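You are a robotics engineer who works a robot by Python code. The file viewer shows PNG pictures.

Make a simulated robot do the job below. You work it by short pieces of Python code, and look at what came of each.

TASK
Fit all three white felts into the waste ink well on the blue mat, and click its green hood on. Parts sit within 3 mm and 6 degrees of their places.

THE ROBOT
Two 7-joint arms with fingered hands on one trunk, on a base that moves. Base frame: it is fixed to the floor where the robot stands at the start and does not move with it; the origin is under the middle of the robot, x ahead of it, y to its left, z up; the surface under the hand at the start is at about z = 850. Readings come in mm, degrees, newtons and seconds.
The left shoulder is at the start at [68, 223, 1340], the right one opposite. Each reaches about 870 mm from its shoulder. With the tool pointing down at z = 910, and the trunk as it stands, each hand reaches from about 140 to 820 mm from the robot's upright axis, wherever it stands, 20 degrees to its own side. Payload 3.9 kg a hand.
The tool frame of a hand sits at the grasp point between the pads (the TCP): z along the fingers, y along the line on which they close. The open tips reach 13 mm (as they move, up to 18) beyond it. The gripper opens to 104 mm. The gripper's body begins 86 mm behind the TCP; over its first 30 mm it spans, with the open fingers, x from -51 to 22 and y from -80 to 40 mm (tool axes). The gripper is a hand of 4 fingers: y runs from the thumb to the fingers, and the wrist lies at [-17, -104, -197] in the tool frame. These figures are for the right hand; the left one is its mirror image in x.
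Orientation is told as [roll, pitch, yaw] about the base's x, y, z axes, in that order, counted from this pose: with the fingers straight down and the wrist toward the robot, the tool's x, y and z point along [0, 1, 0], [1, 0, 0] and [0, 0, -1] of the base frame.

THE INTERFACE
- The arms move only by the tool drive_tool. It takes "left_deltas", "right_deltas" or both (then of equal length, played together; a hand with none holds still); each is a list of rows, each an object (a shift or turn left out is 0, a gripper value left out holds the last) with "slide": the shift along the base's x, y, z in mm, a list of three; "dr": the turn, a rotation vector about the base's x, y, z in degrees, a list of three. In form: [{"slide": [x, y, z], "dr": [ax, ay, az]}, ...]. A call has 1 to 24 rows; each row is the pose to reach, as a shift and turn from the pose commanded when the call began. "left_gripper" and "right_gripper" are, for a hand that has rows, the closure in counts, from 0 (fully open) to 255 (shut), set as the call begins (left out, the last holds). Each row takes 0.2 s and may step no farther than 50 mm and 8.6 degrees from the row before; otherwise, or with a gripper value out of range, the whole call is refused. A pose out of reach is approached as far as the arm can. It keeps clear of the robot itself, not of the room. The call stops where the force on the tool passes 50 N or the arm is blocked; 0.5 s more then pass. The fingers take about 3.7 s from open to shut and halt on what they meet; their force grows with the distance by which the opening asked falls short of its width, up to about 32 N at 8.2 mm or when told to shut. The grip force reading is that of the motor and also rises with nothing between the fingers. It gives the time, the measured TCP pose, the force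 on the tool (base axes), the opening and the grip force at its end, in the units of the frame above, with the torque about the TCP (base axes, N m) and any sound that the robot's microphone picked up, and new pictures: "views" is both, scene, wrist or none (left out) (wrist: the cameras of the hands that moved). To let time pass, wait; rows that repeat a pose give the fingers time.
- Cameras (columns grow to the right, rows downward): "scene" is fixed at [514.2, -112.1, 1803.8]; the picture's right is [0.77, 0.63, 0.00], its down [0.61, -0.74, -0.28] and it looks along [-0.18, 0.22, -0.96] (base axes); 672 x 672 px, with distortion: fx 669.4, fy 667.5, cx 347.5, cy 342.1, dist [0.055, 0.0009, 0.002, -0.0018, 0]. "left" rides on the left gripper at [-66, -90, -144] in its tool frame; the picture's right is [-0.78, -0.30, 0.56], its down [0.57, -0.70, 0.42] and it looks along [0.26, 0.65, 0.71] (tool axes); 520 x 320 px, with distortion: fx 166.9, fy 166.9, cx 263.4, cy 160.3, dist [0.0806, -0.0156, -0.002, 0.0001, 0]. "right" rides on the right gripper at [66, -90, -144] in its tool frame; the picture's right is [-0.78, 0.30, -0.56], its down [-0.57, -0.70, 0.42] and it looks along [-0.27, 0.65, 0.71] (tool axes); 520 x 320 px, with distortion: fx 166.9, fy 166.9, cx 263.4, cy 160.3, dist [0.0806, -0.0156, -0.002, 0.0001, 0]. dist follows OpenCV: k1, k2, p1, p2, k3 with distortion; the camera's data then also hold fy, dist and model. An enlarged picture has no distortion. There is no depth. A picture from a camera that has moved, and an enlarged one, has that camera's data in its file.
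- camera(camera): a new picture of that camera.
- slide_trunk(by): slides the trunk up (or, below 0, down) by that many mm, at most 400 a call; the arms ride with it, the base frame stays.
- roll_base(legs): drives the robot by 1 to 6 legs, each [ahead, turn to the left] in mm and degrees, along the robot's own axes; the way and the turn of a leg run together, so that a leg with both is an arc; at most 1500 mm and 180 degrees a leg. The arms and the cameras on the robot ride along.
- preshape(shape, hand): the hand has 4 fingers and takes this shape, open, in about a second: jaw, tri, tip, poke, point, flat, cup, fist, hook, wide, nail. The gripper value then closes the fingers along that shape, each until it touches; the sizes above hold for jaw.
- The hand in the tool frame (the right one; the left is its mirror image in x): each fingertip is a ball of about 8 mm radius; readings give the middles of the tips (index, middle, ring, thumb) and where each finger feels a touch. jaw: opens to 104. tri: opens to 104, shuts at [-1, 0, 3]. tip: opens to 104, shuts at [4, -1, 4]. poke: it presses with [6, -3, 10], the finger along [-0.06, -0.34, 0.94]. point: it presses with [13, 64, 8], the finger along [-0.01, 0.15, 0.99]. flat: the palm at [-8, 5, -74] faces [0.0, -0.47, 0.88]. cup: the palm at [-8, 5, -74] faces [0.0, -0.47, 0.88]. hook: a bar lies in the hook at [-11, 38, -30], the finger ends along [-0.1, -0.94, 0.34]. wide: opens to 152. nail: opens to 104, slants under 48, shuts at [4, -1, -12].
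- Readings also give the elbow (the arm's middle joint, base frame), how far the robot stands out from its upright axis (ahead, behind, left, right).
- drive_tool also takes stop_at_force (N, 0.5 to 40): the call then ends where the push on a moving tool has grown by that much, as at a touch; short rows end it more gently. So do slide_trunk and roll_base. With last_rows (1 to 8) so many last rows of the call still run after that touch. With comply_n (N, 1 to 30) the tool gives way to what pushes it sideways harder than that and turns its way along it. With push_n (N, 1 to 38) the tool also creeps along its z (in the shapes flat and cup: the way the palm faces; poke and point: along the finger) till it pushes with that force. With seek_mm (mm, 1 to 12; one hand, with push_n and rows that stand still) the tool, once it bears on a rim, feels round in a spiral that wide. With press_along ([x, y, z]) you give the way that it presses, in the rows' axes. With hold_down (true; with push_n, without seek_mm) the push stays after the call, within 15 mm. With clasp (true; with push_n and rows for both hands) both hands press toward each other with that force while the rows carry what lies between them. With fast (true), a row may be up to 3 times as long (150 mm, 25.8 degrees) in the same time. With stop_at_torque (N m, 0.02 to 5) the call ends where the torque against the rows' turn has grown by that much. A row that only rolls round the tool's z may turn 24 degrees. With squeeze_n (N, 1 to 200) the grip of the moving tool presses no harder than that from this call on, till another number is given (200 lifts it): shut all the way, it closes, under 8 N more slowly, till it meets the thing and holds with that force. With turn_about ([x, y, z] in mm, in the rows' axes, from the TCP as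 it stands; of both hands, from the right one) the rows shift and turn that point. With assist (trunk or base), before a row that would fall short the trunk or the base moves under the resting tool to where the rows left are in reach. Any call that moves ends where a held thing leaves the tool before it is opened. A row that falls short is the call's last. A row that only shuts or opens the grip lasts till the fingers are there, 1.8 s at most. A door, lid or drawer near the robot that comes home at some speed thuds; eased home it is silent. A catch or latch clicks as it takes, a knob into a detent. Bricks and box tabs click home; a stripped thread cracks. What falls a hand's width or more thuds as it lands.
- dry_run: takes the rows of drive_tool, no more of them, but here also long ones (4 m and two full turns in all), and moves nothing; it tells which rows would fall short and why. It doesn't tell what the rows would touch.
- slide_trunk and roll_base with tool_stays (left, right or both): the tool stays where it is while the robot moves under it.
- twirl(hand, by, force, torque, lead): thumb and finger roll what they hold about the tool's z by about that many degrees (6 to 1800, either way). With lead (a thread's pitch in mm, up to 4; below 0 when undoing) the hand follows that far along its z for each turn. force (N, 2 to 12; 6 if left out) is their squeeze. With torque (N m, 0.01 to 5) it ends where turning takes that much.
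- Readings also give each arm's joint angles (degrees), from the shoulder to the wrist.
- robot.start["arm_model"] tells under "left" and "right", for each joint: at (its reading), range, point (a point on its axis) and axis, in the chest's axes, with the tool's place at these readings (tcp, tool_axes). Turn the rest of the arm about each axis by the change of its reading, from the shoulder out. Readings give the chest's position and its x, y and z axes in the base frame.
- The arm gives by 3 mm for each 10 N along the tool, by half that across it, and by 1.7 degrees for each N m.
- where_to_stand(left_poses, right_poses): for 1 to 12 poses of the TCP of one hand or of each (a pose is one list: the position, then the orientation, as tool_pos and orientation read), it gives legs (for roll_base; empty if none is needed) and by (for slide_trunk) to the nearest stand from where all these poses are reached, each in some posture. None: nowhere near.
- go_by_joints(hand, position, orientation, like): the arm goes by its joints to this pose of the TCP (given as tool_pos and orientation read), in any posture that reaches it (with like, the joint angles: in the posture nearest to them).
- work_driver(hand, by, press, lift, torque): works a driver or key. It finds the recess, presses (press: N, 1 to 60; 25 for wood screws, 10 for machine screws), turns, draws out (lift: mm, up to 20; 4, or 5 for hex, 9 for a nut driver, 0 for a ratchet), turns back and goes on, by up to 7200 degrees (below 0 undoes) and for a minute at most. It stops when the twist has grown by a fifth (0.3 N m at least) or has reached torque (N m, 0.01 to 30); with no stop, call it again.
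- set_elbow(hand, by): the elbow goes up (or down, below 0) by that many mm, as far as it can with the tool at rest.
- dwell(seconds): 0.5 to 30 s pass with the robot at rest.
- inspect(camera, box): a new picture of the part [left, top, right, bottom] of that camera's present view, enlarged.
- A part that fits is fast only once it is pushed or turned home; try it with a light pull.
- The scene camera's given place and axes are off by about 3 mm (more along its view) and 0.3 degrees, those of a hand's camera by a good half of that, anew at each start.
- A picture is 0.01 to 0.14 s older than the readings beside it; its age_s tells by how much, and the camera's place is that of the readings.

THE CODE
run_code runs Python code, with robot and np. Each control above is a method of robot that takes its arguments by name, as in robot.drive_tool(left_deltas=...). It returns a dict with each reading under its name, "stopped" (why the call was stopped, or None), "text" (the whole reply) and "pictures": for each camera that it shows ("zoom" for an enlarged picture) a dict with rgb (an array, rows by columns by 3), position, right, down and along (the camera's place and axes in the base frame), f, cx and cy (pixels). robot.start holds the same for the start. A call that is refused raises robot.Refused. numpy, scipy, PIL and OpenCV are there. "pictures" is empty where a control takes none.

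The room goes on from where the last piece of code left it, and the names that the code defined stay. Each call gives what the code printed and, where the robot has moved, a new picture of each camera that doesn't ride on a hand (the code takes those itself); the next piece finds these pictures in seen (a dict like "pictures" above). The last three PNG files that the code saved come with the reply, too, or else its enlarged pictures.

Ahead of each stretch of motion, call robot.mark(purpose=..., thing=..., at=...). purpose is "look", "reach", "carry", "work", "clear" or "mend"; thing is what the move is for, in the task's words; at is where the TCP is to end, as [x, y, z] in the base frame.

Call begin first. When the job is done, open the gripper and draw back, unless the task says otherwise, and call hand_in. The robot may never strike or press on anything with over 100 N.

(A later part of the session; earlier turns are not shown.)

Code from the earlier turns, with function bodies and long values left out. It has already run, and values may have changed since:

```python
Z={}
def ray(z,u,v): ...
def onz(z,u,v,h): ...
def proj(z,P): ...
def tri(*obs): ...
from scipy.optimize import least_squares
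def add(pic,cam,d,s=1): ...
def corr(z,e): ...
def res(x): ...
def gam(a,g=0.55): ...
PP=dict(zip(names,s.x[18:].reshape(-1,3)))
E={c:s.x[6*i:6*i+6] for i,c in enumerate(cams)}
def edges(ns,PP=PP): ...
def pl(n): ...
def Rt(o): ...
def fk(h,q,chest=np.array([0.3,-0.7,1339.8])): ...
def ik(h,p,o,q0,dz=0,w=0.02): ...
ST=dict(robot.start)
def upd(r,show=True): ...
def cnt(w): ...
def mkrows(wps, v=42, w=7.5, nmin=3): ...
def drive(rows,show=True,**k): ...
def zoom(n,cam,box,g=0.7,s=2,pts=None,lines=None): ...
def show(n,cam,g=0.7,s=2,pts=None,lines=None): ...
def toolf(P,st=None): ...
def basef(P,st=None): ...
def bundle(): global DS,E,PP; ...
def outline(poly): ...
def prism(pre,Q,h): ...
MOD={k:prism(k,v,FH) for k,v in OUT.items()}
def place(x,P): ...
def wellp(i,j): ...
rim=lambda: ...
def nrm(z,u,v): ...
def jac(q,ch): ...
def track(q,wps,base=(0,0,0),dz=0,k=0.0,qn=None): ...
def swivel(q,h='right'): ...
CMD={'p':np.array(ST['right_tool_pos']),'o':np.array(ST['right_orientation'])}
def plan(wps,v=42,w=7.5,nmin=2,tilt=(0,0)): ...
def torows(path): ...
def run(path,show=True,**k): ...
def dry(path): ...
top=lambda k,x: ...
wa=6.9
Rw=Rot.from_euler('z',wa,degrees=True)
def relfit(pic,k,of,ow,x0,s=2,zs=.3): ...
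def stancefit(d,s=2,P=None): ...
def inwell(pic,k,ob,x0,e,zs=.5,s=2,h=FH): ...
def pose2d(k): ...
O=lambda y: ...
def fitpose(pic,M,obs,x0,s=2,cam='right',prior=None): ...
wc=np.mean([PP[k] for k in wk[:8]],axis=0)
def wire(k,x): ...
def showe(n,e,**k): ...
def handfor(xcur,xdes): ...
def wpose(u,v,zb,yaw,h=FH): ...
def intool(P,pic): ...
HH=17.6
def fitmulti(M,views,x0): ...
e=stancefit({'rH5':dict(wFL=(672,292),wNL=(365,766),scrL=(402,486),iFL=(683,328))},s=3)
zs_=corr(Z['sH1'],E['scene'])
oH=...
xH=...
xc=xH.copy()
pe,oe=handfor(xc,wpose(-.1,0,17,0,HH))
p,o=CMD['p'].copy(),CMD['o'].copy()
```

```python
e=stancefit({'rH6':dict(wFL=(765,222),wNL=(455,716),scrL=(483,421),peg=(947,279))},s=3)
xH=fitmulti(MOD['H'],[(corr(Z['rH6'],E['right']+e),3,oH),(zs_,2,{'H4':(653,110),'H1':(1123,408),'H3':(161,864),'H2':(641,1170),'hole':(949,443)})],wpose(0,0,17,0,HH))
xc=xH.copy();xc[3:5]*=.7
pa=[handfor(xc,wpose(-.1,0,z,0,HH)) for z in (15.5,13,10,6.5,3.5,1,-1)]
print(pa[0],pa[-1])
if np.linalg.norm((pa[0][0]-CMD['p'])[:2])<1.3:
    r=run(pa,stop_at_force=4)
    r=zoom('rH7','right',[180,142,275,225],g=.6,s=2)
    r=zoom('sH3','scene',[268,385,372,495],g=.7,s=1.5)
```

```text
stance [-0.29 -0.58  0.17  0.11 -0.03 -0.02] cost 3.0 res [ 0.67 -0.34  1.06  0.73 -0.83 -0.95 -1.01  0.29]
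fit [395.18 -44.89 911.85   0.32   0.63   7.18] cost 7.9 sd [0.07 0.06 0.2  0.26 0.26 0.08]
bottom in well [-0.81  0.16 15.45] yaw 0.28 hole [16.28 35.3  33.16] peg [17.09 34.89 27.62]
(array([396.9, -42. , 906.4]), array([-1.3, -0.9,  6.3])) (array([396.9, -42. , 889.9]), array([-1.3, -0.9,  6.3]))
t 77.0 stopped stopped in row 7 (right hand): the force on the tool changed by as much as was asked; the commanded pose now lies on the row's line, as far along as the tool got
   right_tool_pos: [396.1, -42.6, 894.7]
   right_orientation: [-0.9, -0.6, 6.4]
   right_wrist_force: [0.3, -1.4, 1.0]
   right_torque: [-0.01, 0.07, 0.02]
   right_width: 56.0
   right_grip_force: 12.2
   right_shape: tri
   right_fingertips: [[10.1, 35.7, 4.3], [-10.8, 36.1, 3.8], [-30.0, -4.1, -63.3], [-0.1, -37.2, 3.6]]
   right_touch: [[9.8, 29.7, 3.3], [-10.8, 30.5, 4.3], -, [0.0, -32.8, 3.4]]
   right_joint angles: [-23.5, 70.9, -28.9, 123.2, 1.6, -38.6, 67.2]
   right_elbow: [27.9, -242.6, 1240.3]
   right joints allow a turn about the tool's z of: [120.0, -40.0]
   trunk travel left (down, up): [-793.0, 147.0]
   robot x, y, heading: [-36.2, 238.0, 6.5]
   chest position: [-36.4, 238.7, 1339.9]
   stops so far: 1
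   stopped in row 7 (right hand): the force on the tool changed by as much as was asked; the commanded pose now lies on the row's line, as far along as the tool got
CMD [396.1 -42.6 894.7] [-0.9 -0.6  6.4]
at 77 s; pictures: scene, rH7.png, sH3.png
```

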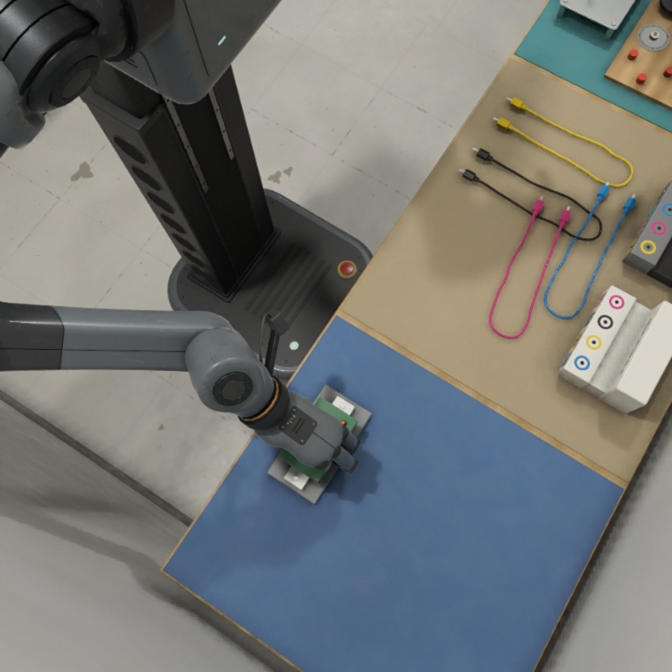

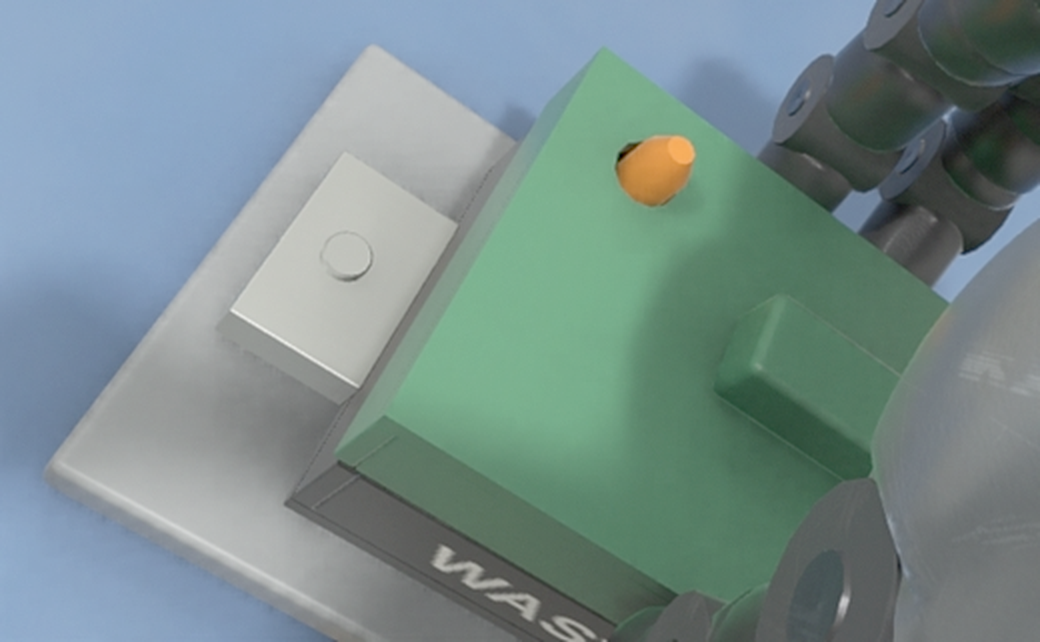

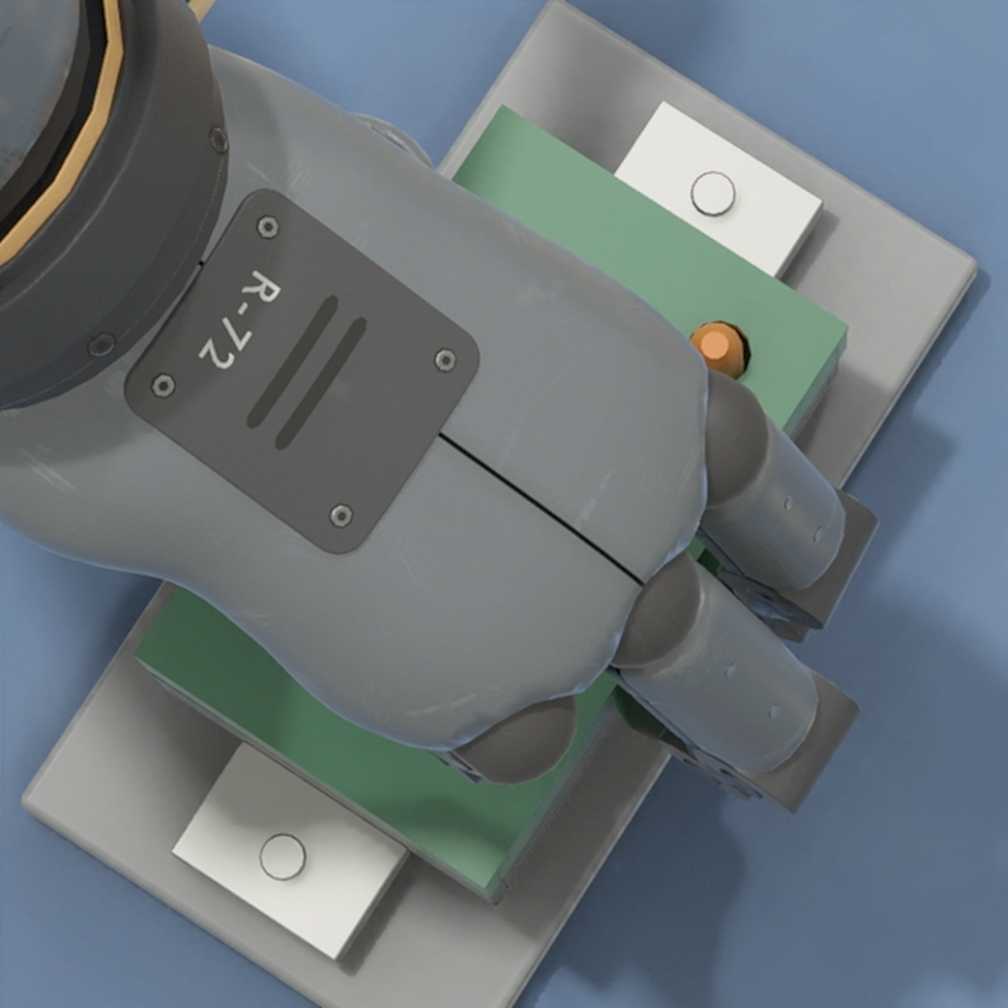

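```python
e=stancefit({'rH7':dict(scrL=(348,255),peg=(681,151))},s=2)
oH2={k:(np.array(v)+.5)/1.5-.5 for k,v in oH.items()}
xH=fitmulti(MOD['H'],[(corr(Z['rH7'],E['right']+e),2,oH2),(zs_,1.5,{'H4':(502,104),'H1':(848,327),'H3':(135,656),'H2':(488,887)})],wpose(0,0,2,0,HH))
robot.mark(purpose='work',thing='green hood',at=[396,-43,891])
row=dict(slide=[-0.2,-0.7,0])
r=drive([row]*12,push_n=15,squeeze_n=20)
r=zoom('rH8','right',[180,142,275,225],g=.6,s=2)
r=zoom('sH4','scene',[268,385,372,495],g=.7,s=1.5)
```

```text
stance [-0.45 -0.07  0.64  0.02 -0.    0.02] cost 0.6 res [ 0.44 -0.33 -0.51  0.3 ]
fit [395.95 -44.42 897.61   0.08  -0.09   6.62] cost 4.9 sd [0.08 0.07 0.21 0.26 0.26 0.08]
bottom in well [0.23 0.47 1.21] yaw -0.28 hole [17.44 35.52 18.99] peg [17.09 34.89 27.62]
t 79.5 stopped None
   right_tool_pos: [396.3, -43.5, 890.8]
   right_orientation: [-1.0, -0.8, 6.3]
   right_wrist_force: [-0.8, -2.4, 14.8]
   right_mean force: [-1.31, -2.33, 13.62]
   right_torque: [0.03, 0.13, -0.04]
   right_width: 53.2
   right_grip_force: 19.9
   right_shape: tri
   right_fingertips: [[9.8, 34.1, 3.2], [-11.6, 35.3, 3.8], [-30.0, -4.1, -63.3], [-0.1, -37.2, 3.6]]
   right_touch: [[8.9, 29.8, 3.1], [-11.2, 30.0, 3.7], -, [0.3, -31.4, 2.7]]
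   right_joint angles: [-23.1, 70.2, -29.2, 122.4, 1.3, -38.3, 66.9]
   right_elbow: [31.6, -246.1, 1234.6]
   right joints allow a turn about the tool's z of: [130.0, -40.0]
   trunk travel left (down, up): [-793.0, 147.0]
   robot x, y, heading: [-36.2, 238.0, 6.5]
   chest position: [-38.3, 238.6, 1340.7]
   heard: snap
   stops so far: 1
at 80 s; pictures: scene, rH8.png, sH4.png
```

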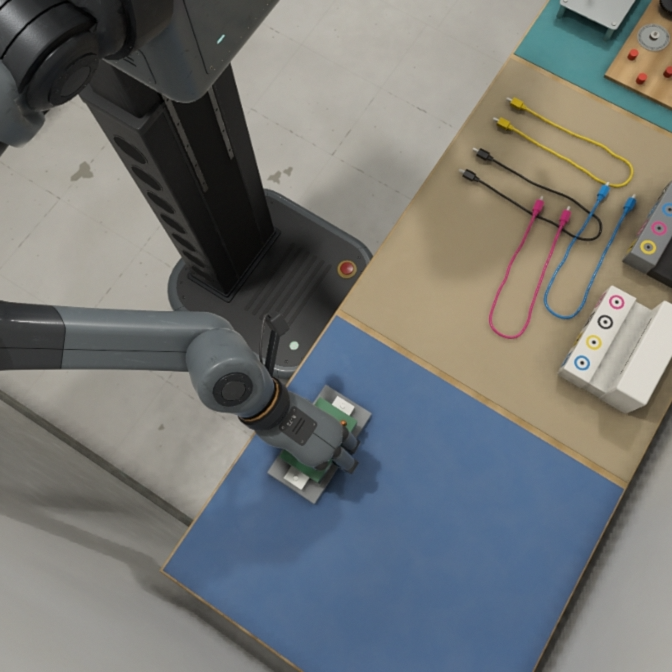

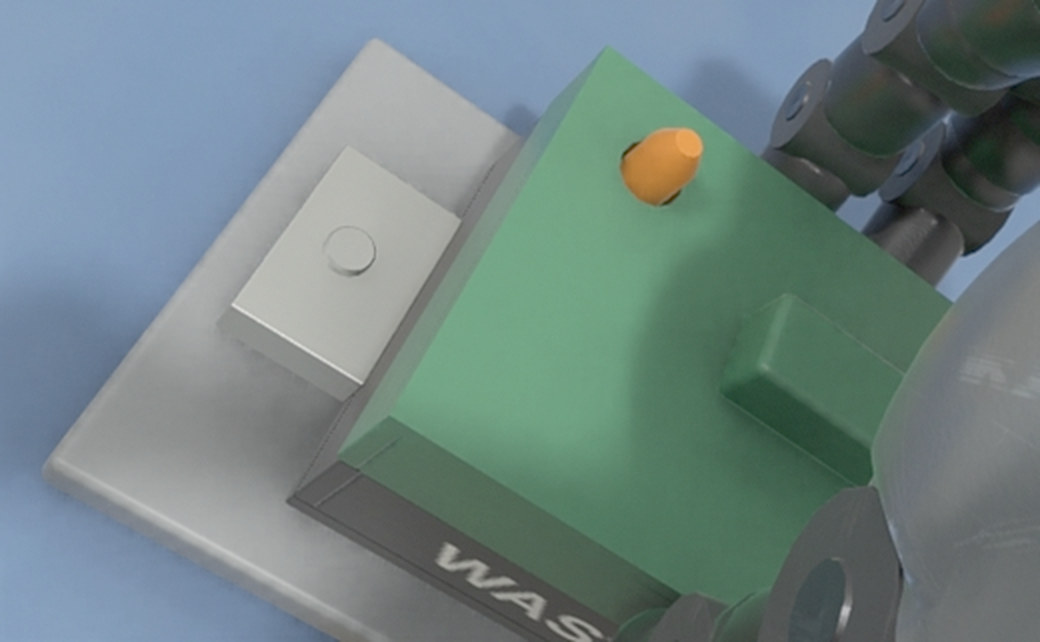

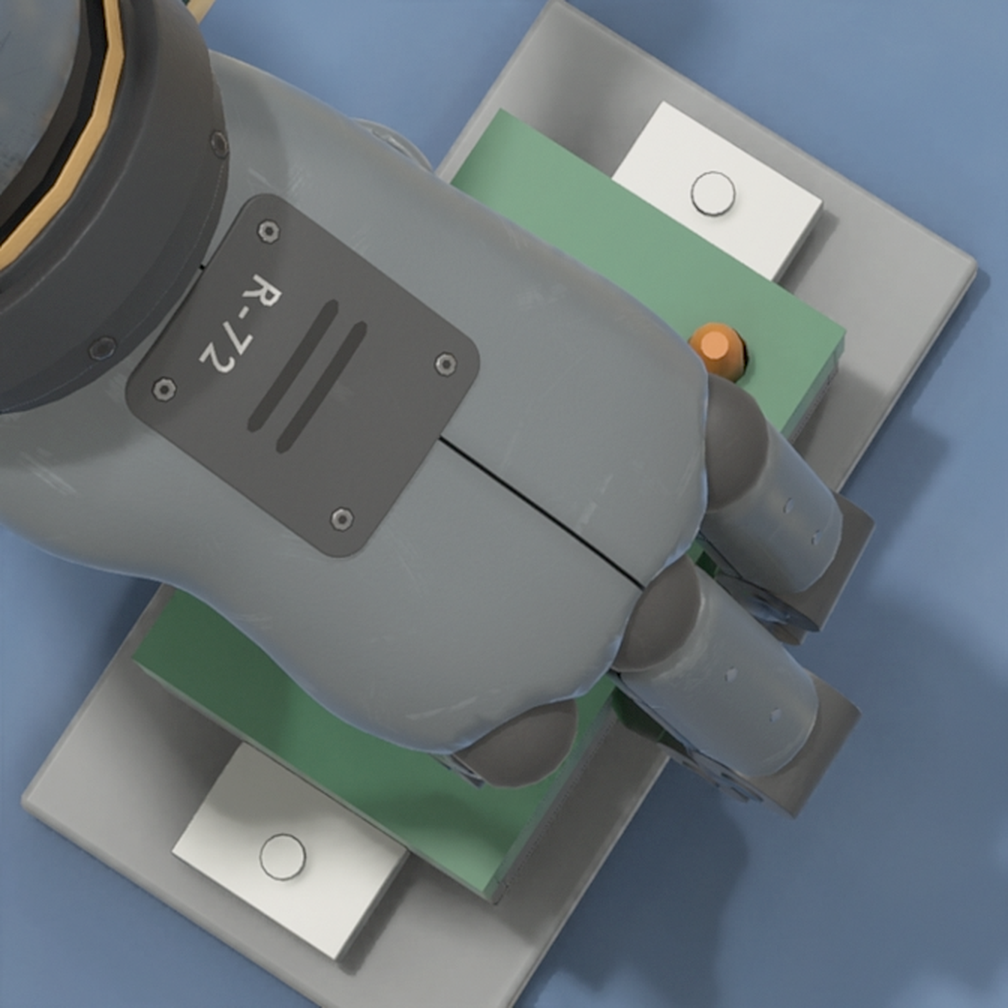

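```python
r=upd(robot.dwell(seconds=0.5))
```

```text
t 80.0 stopped None
   right_tool_pos: [396.3, -43.5, 890.8]
   right_orientation: [-1.0, -0.8, 6.3]
   right_wrist_force: [-3.1, -3.3, 14.8]
   right_mean force: [-2.07, -3.24, 15.06]
   right_torque: [0.01, 0.14, -0.04]
   right_width: 53.2
   right_grip_force: 20.0
   right_shape: tri
   right_fingertips: [[9.8, 34.1, 3.2], [-11.6, 35.3, 3.8], [-30.0, -4.1, -63.3], [-0.1, -37.2, 3.6]]
   right_touch: [[9.9, 29.9, 4.4], [-11.4, 30.6, 2.7], -, [0.4, -32.3, 2.7]]
   right_joint angles: [-23.1, 70.2, -29.2, 122.4, 1.3, -38.3, 66.9]
   right_elbow: [31.6, -246.1, 1234.6]
   trunk travel left (down, up): [-793.0, 147.0]
   robot x, y, heading: [-36.2, 238.0, 6.5]
   chest position: [-38.3, 238.6, 1340.7]
   stops so far: 1
at 80 s; pictures: scene
```

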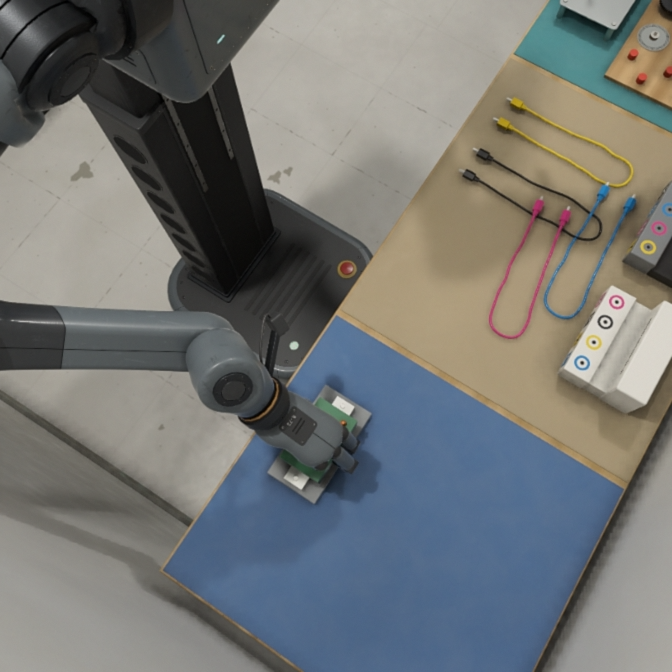

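```python
robot.mark(purpose='work',thing='green hood (light pull)',at=[396,-43,893])
step=3.5
for i in range(4):
    row=dict(slide=[-.2 if i==0 else 0,-.3 if i==0 else 0,step])
    r=drive([row]*3,show=False)
    fz=r['right_mean force'][2];print(step,r['right_tool_pos'],r['right_mean force'],r['right_wrist_force'],r.get('heard'),r['stopped'])
    fz=(fz+r['right_wrist_force'][2])/2
    if fz<-2 or r['right_tool_pos'][2]>895:break
    step=float(np.clip((min(fz,r['right_wrist_force'][2])+3)*0.33,0.6,3))
r=zoom('rH9','right',[180,142,275,225],g=.6,s=2)
```

```text
3.5 [396.1, -43.7, 891.2] [-0.29, -1.1, 8.68] [-0.1, -0.9, 8.9] None None
3.0 [396.9, -42.7, 892.2] [1.14, 0.26, 3.57] [2.2, 1.0, 2.4] None None
1.7820000000000003 [396.7, -42.8, 892.4] [2.11, 1.03, 0.11] [3.5, 1.7, 0.5] None None
1.0906500000000001 [396.5, -42.7, 892.6] [3.54, 0.45, -1.31] [2.4, -1.0, -0.7] None None
at 83 s; pictures: scene, rH9.png
```

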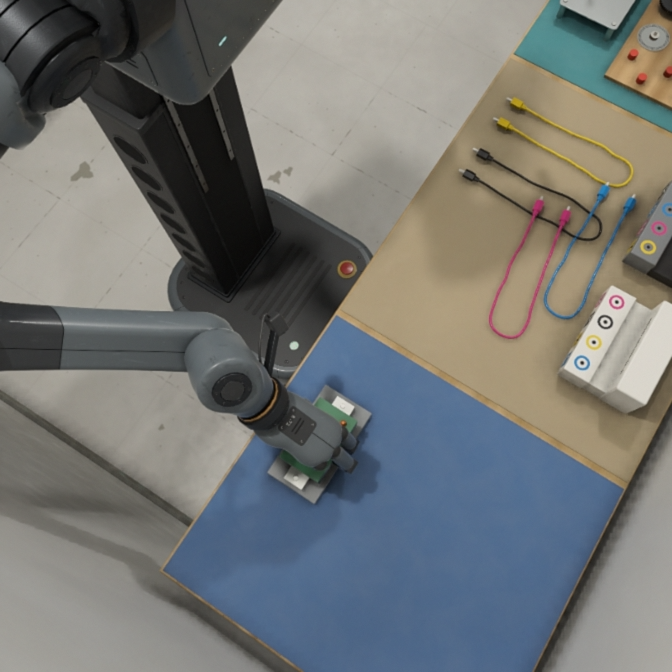

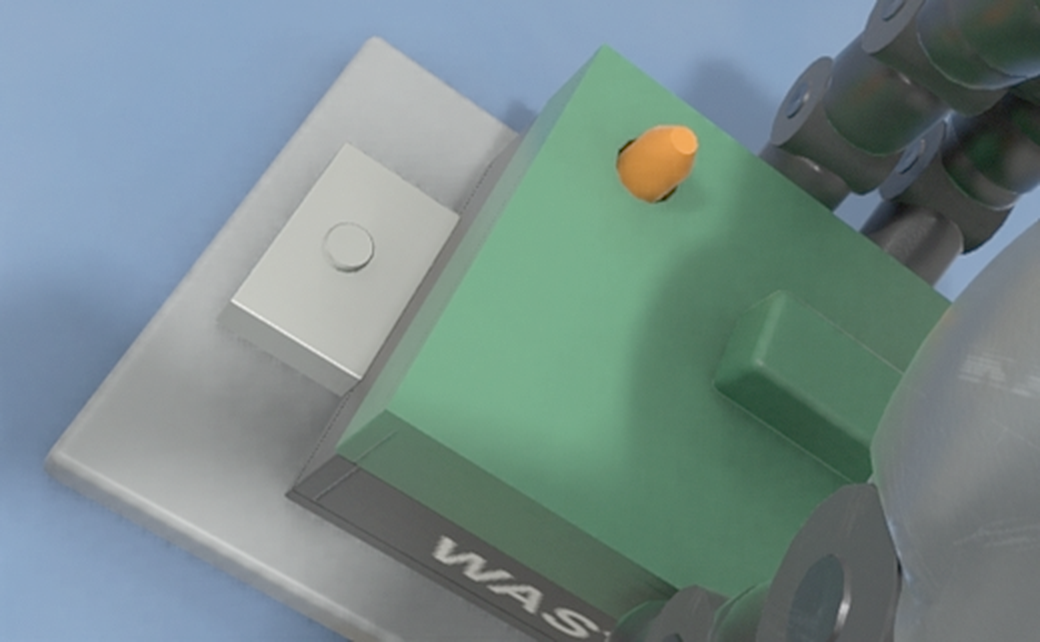

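```python
r=drive([dict(slide=[0.6,0,1.4])]*3,show=False)
print(r['right_tool_pos'],r['right_mean force'],r['right_wrist_force'],r.get('heard'))
zoom('rH10','right',[180,142,275,225],g=.6,s=2)
if r['right_mean force'][2]<-2 and not r.get('heard'):
    robot.mark(purpose='clear',thing='green hood',at=[470,130,1010])
    r=drive([{}],right_gripper=cnt(85))
    CMD.update(p=np.array(ST['right_tool_pos']),o=np.array(ST['right_orientation']))
    zoom('rH11','right',[165,135,305,255],g=.6,s=2)
    p=CMD['p'].copy();y0=CMD['o'][2]
    pa=plan([[p[0],p[1],930,y0],[p[0]+12,p[1]+30,975,y0],[470,130,1010,y0]]);dry(pa)
    r=run(pa,right_gripper=0)
    zoom('sH5','scene',[268,385,372,495],g=.7,s=2)
```

```text
[397.5, -42.7, 892.7] [1.64, 0.82, -5.54] [2.0, 1.4, -5.3] None
t 86.0 stopped None
   right_tool_pos: [397.7, -42.5, 892.3]
   right_orientation: [-1.0, -0.7, 6.4]
   right_wrist_force: [-0.6, 0.2, -0.2]
   right_mean force: [-0.07, -0.26, -0.12]
   right_torque: [-0.02, -0.01, 0.0]
   right_width: 85.1
   right_grip_force: 0.0
   right_shape: tri
   right_fingertips: [[11.3, 49.5, 3.6], [-10.7, 49.7, 3.6], [-30.9, -6.4, -53.2], [-0.7, -51.2, 2.8]]
   right_joint angles: [-23.7, 70.5, -28.7, 123.0, 1.4, -38.4, 66.9]
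   right_elbow: [31.0, -247.8, 1234.8]
   right joints allow a turn about the tool's z of: [130.0, -40.0]
   trunk travel left (down, up): [-793.0, 147.0]
   robot x, y, heading: [-36.2, 238.0, 6.5]
   chest position: [-37.1, 238.6, 1339.8]
   stops so far: 1
8 every row is in reach
t 88.1 stopped None
   right_tool_pos: [467.7, 128.1, 1013.6]
   right_orientation: [-0.5, 0.2, 6.2]
   right_wrist_force: [-0.4, 0.4, -0.1]
   right_torque: [0.01, -0.02, -0.02]
   right_width: 100.0
   right_grip_force: 0.1
   right_shape: tri
   right_fingertips: [[11.9, 59.3, 2.3], [-10.1, 60.4, 4.0], [-30.9, -6.4, -53.2], [-0.4, -59.9, 1.7]]
   right_joint angles: [15.6, 56.7, -44.8, 131.1, 16.1, -76.6, 65.5]
   right_elbow: [173.5, -189.9, 1180.1]
   right joints allow a turn about the tool's z of: [50.0, -240.0]
   trunk travel left (down, up): [-793.0, 147.0]
   robot x, y, heading: [-36.2, 238.0, 6.5]
   chest position: [-37.7, 239.0, 1340.9]
   stops so far: 1
CMD [ 470.  130. 1010.] [0.  0.  6.4]
at 88 s; pictures: scene, rH10.png, rH11.png, sH5.png
```

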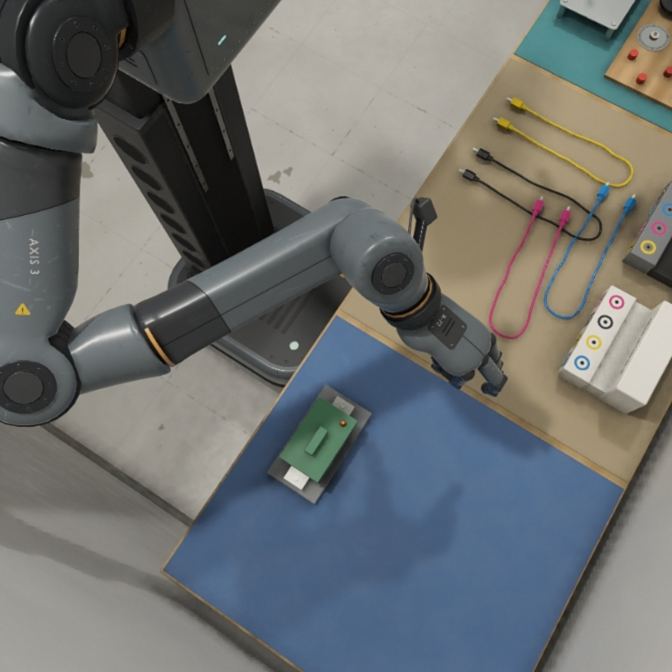

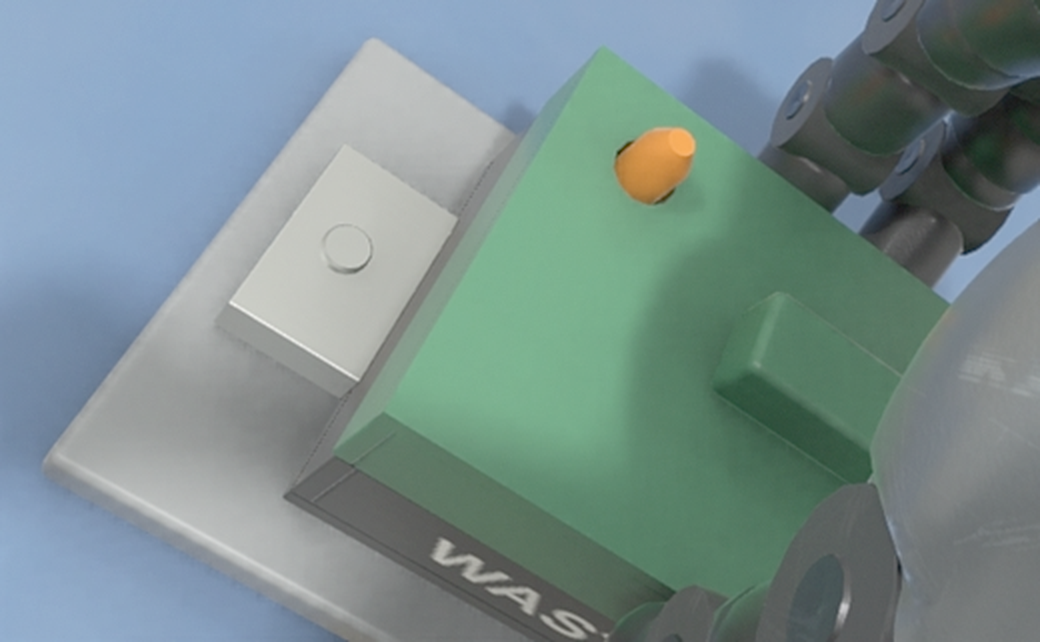

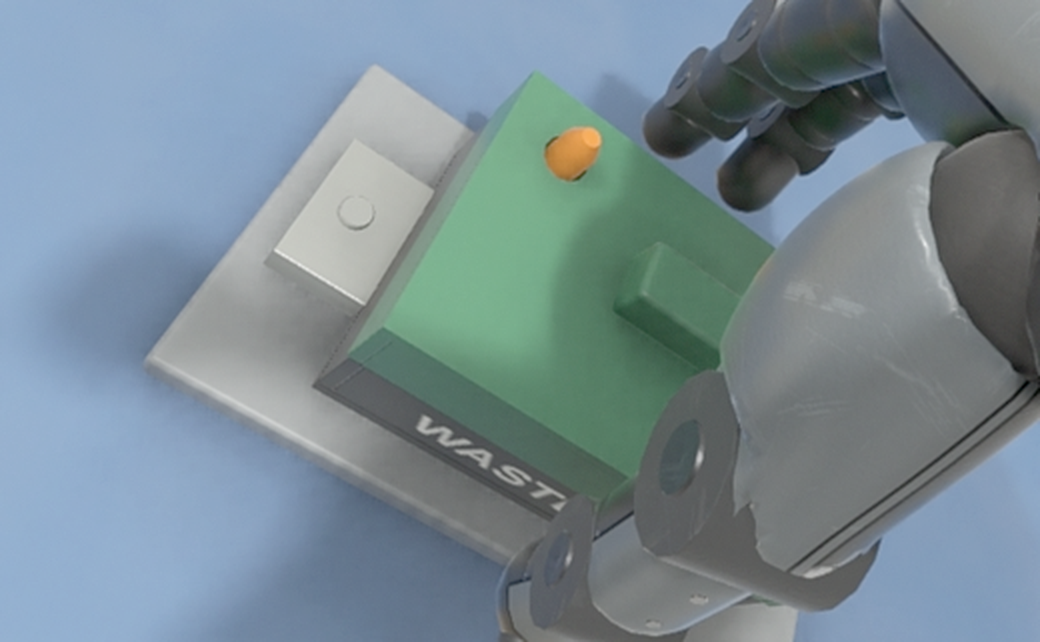

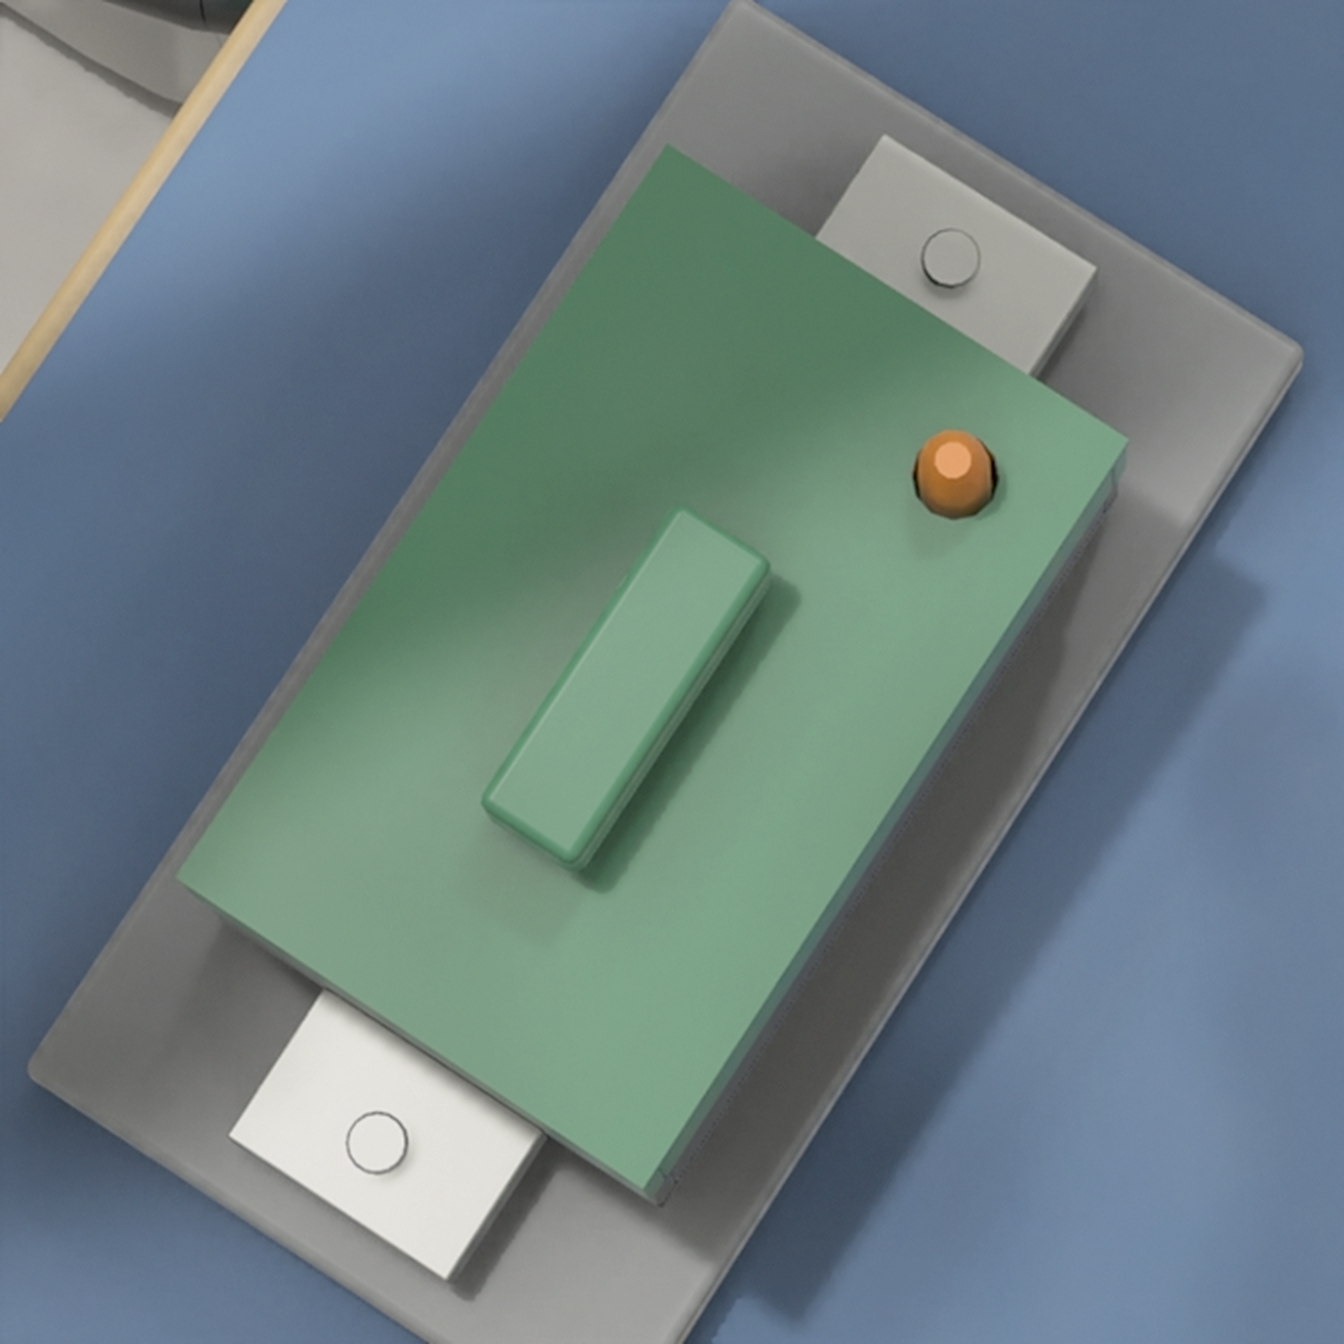

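```python
x=fitpose('sH5',MOD['H'],{'H4':(667,143),'H1':(1129,439),'H3':(177,878),'H2':(647,1185)},wpose(0,0,0,0,HH),s=2,cam='scene',prior=[50,50,.01,.01,.01,50]);print('hood',Rw.inv().apply(x[:3]-wc),x[5]-wa)
x=fitpose('wS3',MOD['L'],{'L1':(534,477),'L2':(641,545),'L3':(425,878),'L4':(95,663),'L5':(165,558),'L6':(388,700)},wpose(0,-35.7,-17.7,0),s=1.5,cam='scene',prior=[50,50,.01,.01,.01,50]);print('V',Rw.inv().apply(x[:3]-wc),x[5]-wa)
```

```text
fit [395.8 -44.8 896.4  -0.   -0.    6.6] rms px 0.55 sd [0.1 0.1 0.  0.  0.  0.1]
hood [-0.   0.1 17.6] -0.3140607805514577
fit [399.6 -80.1 892.3   0.    0.    6.7] rms px 1.33 sd [0.1 0.1 0.  0.  0.  0.1]
V [ -0.5 -35.4  13.5] -0.18574561647971688
at 88 s; pictures: none, as the robot has not moved
```

Request:
hand_in()

```text
Handed in.
```

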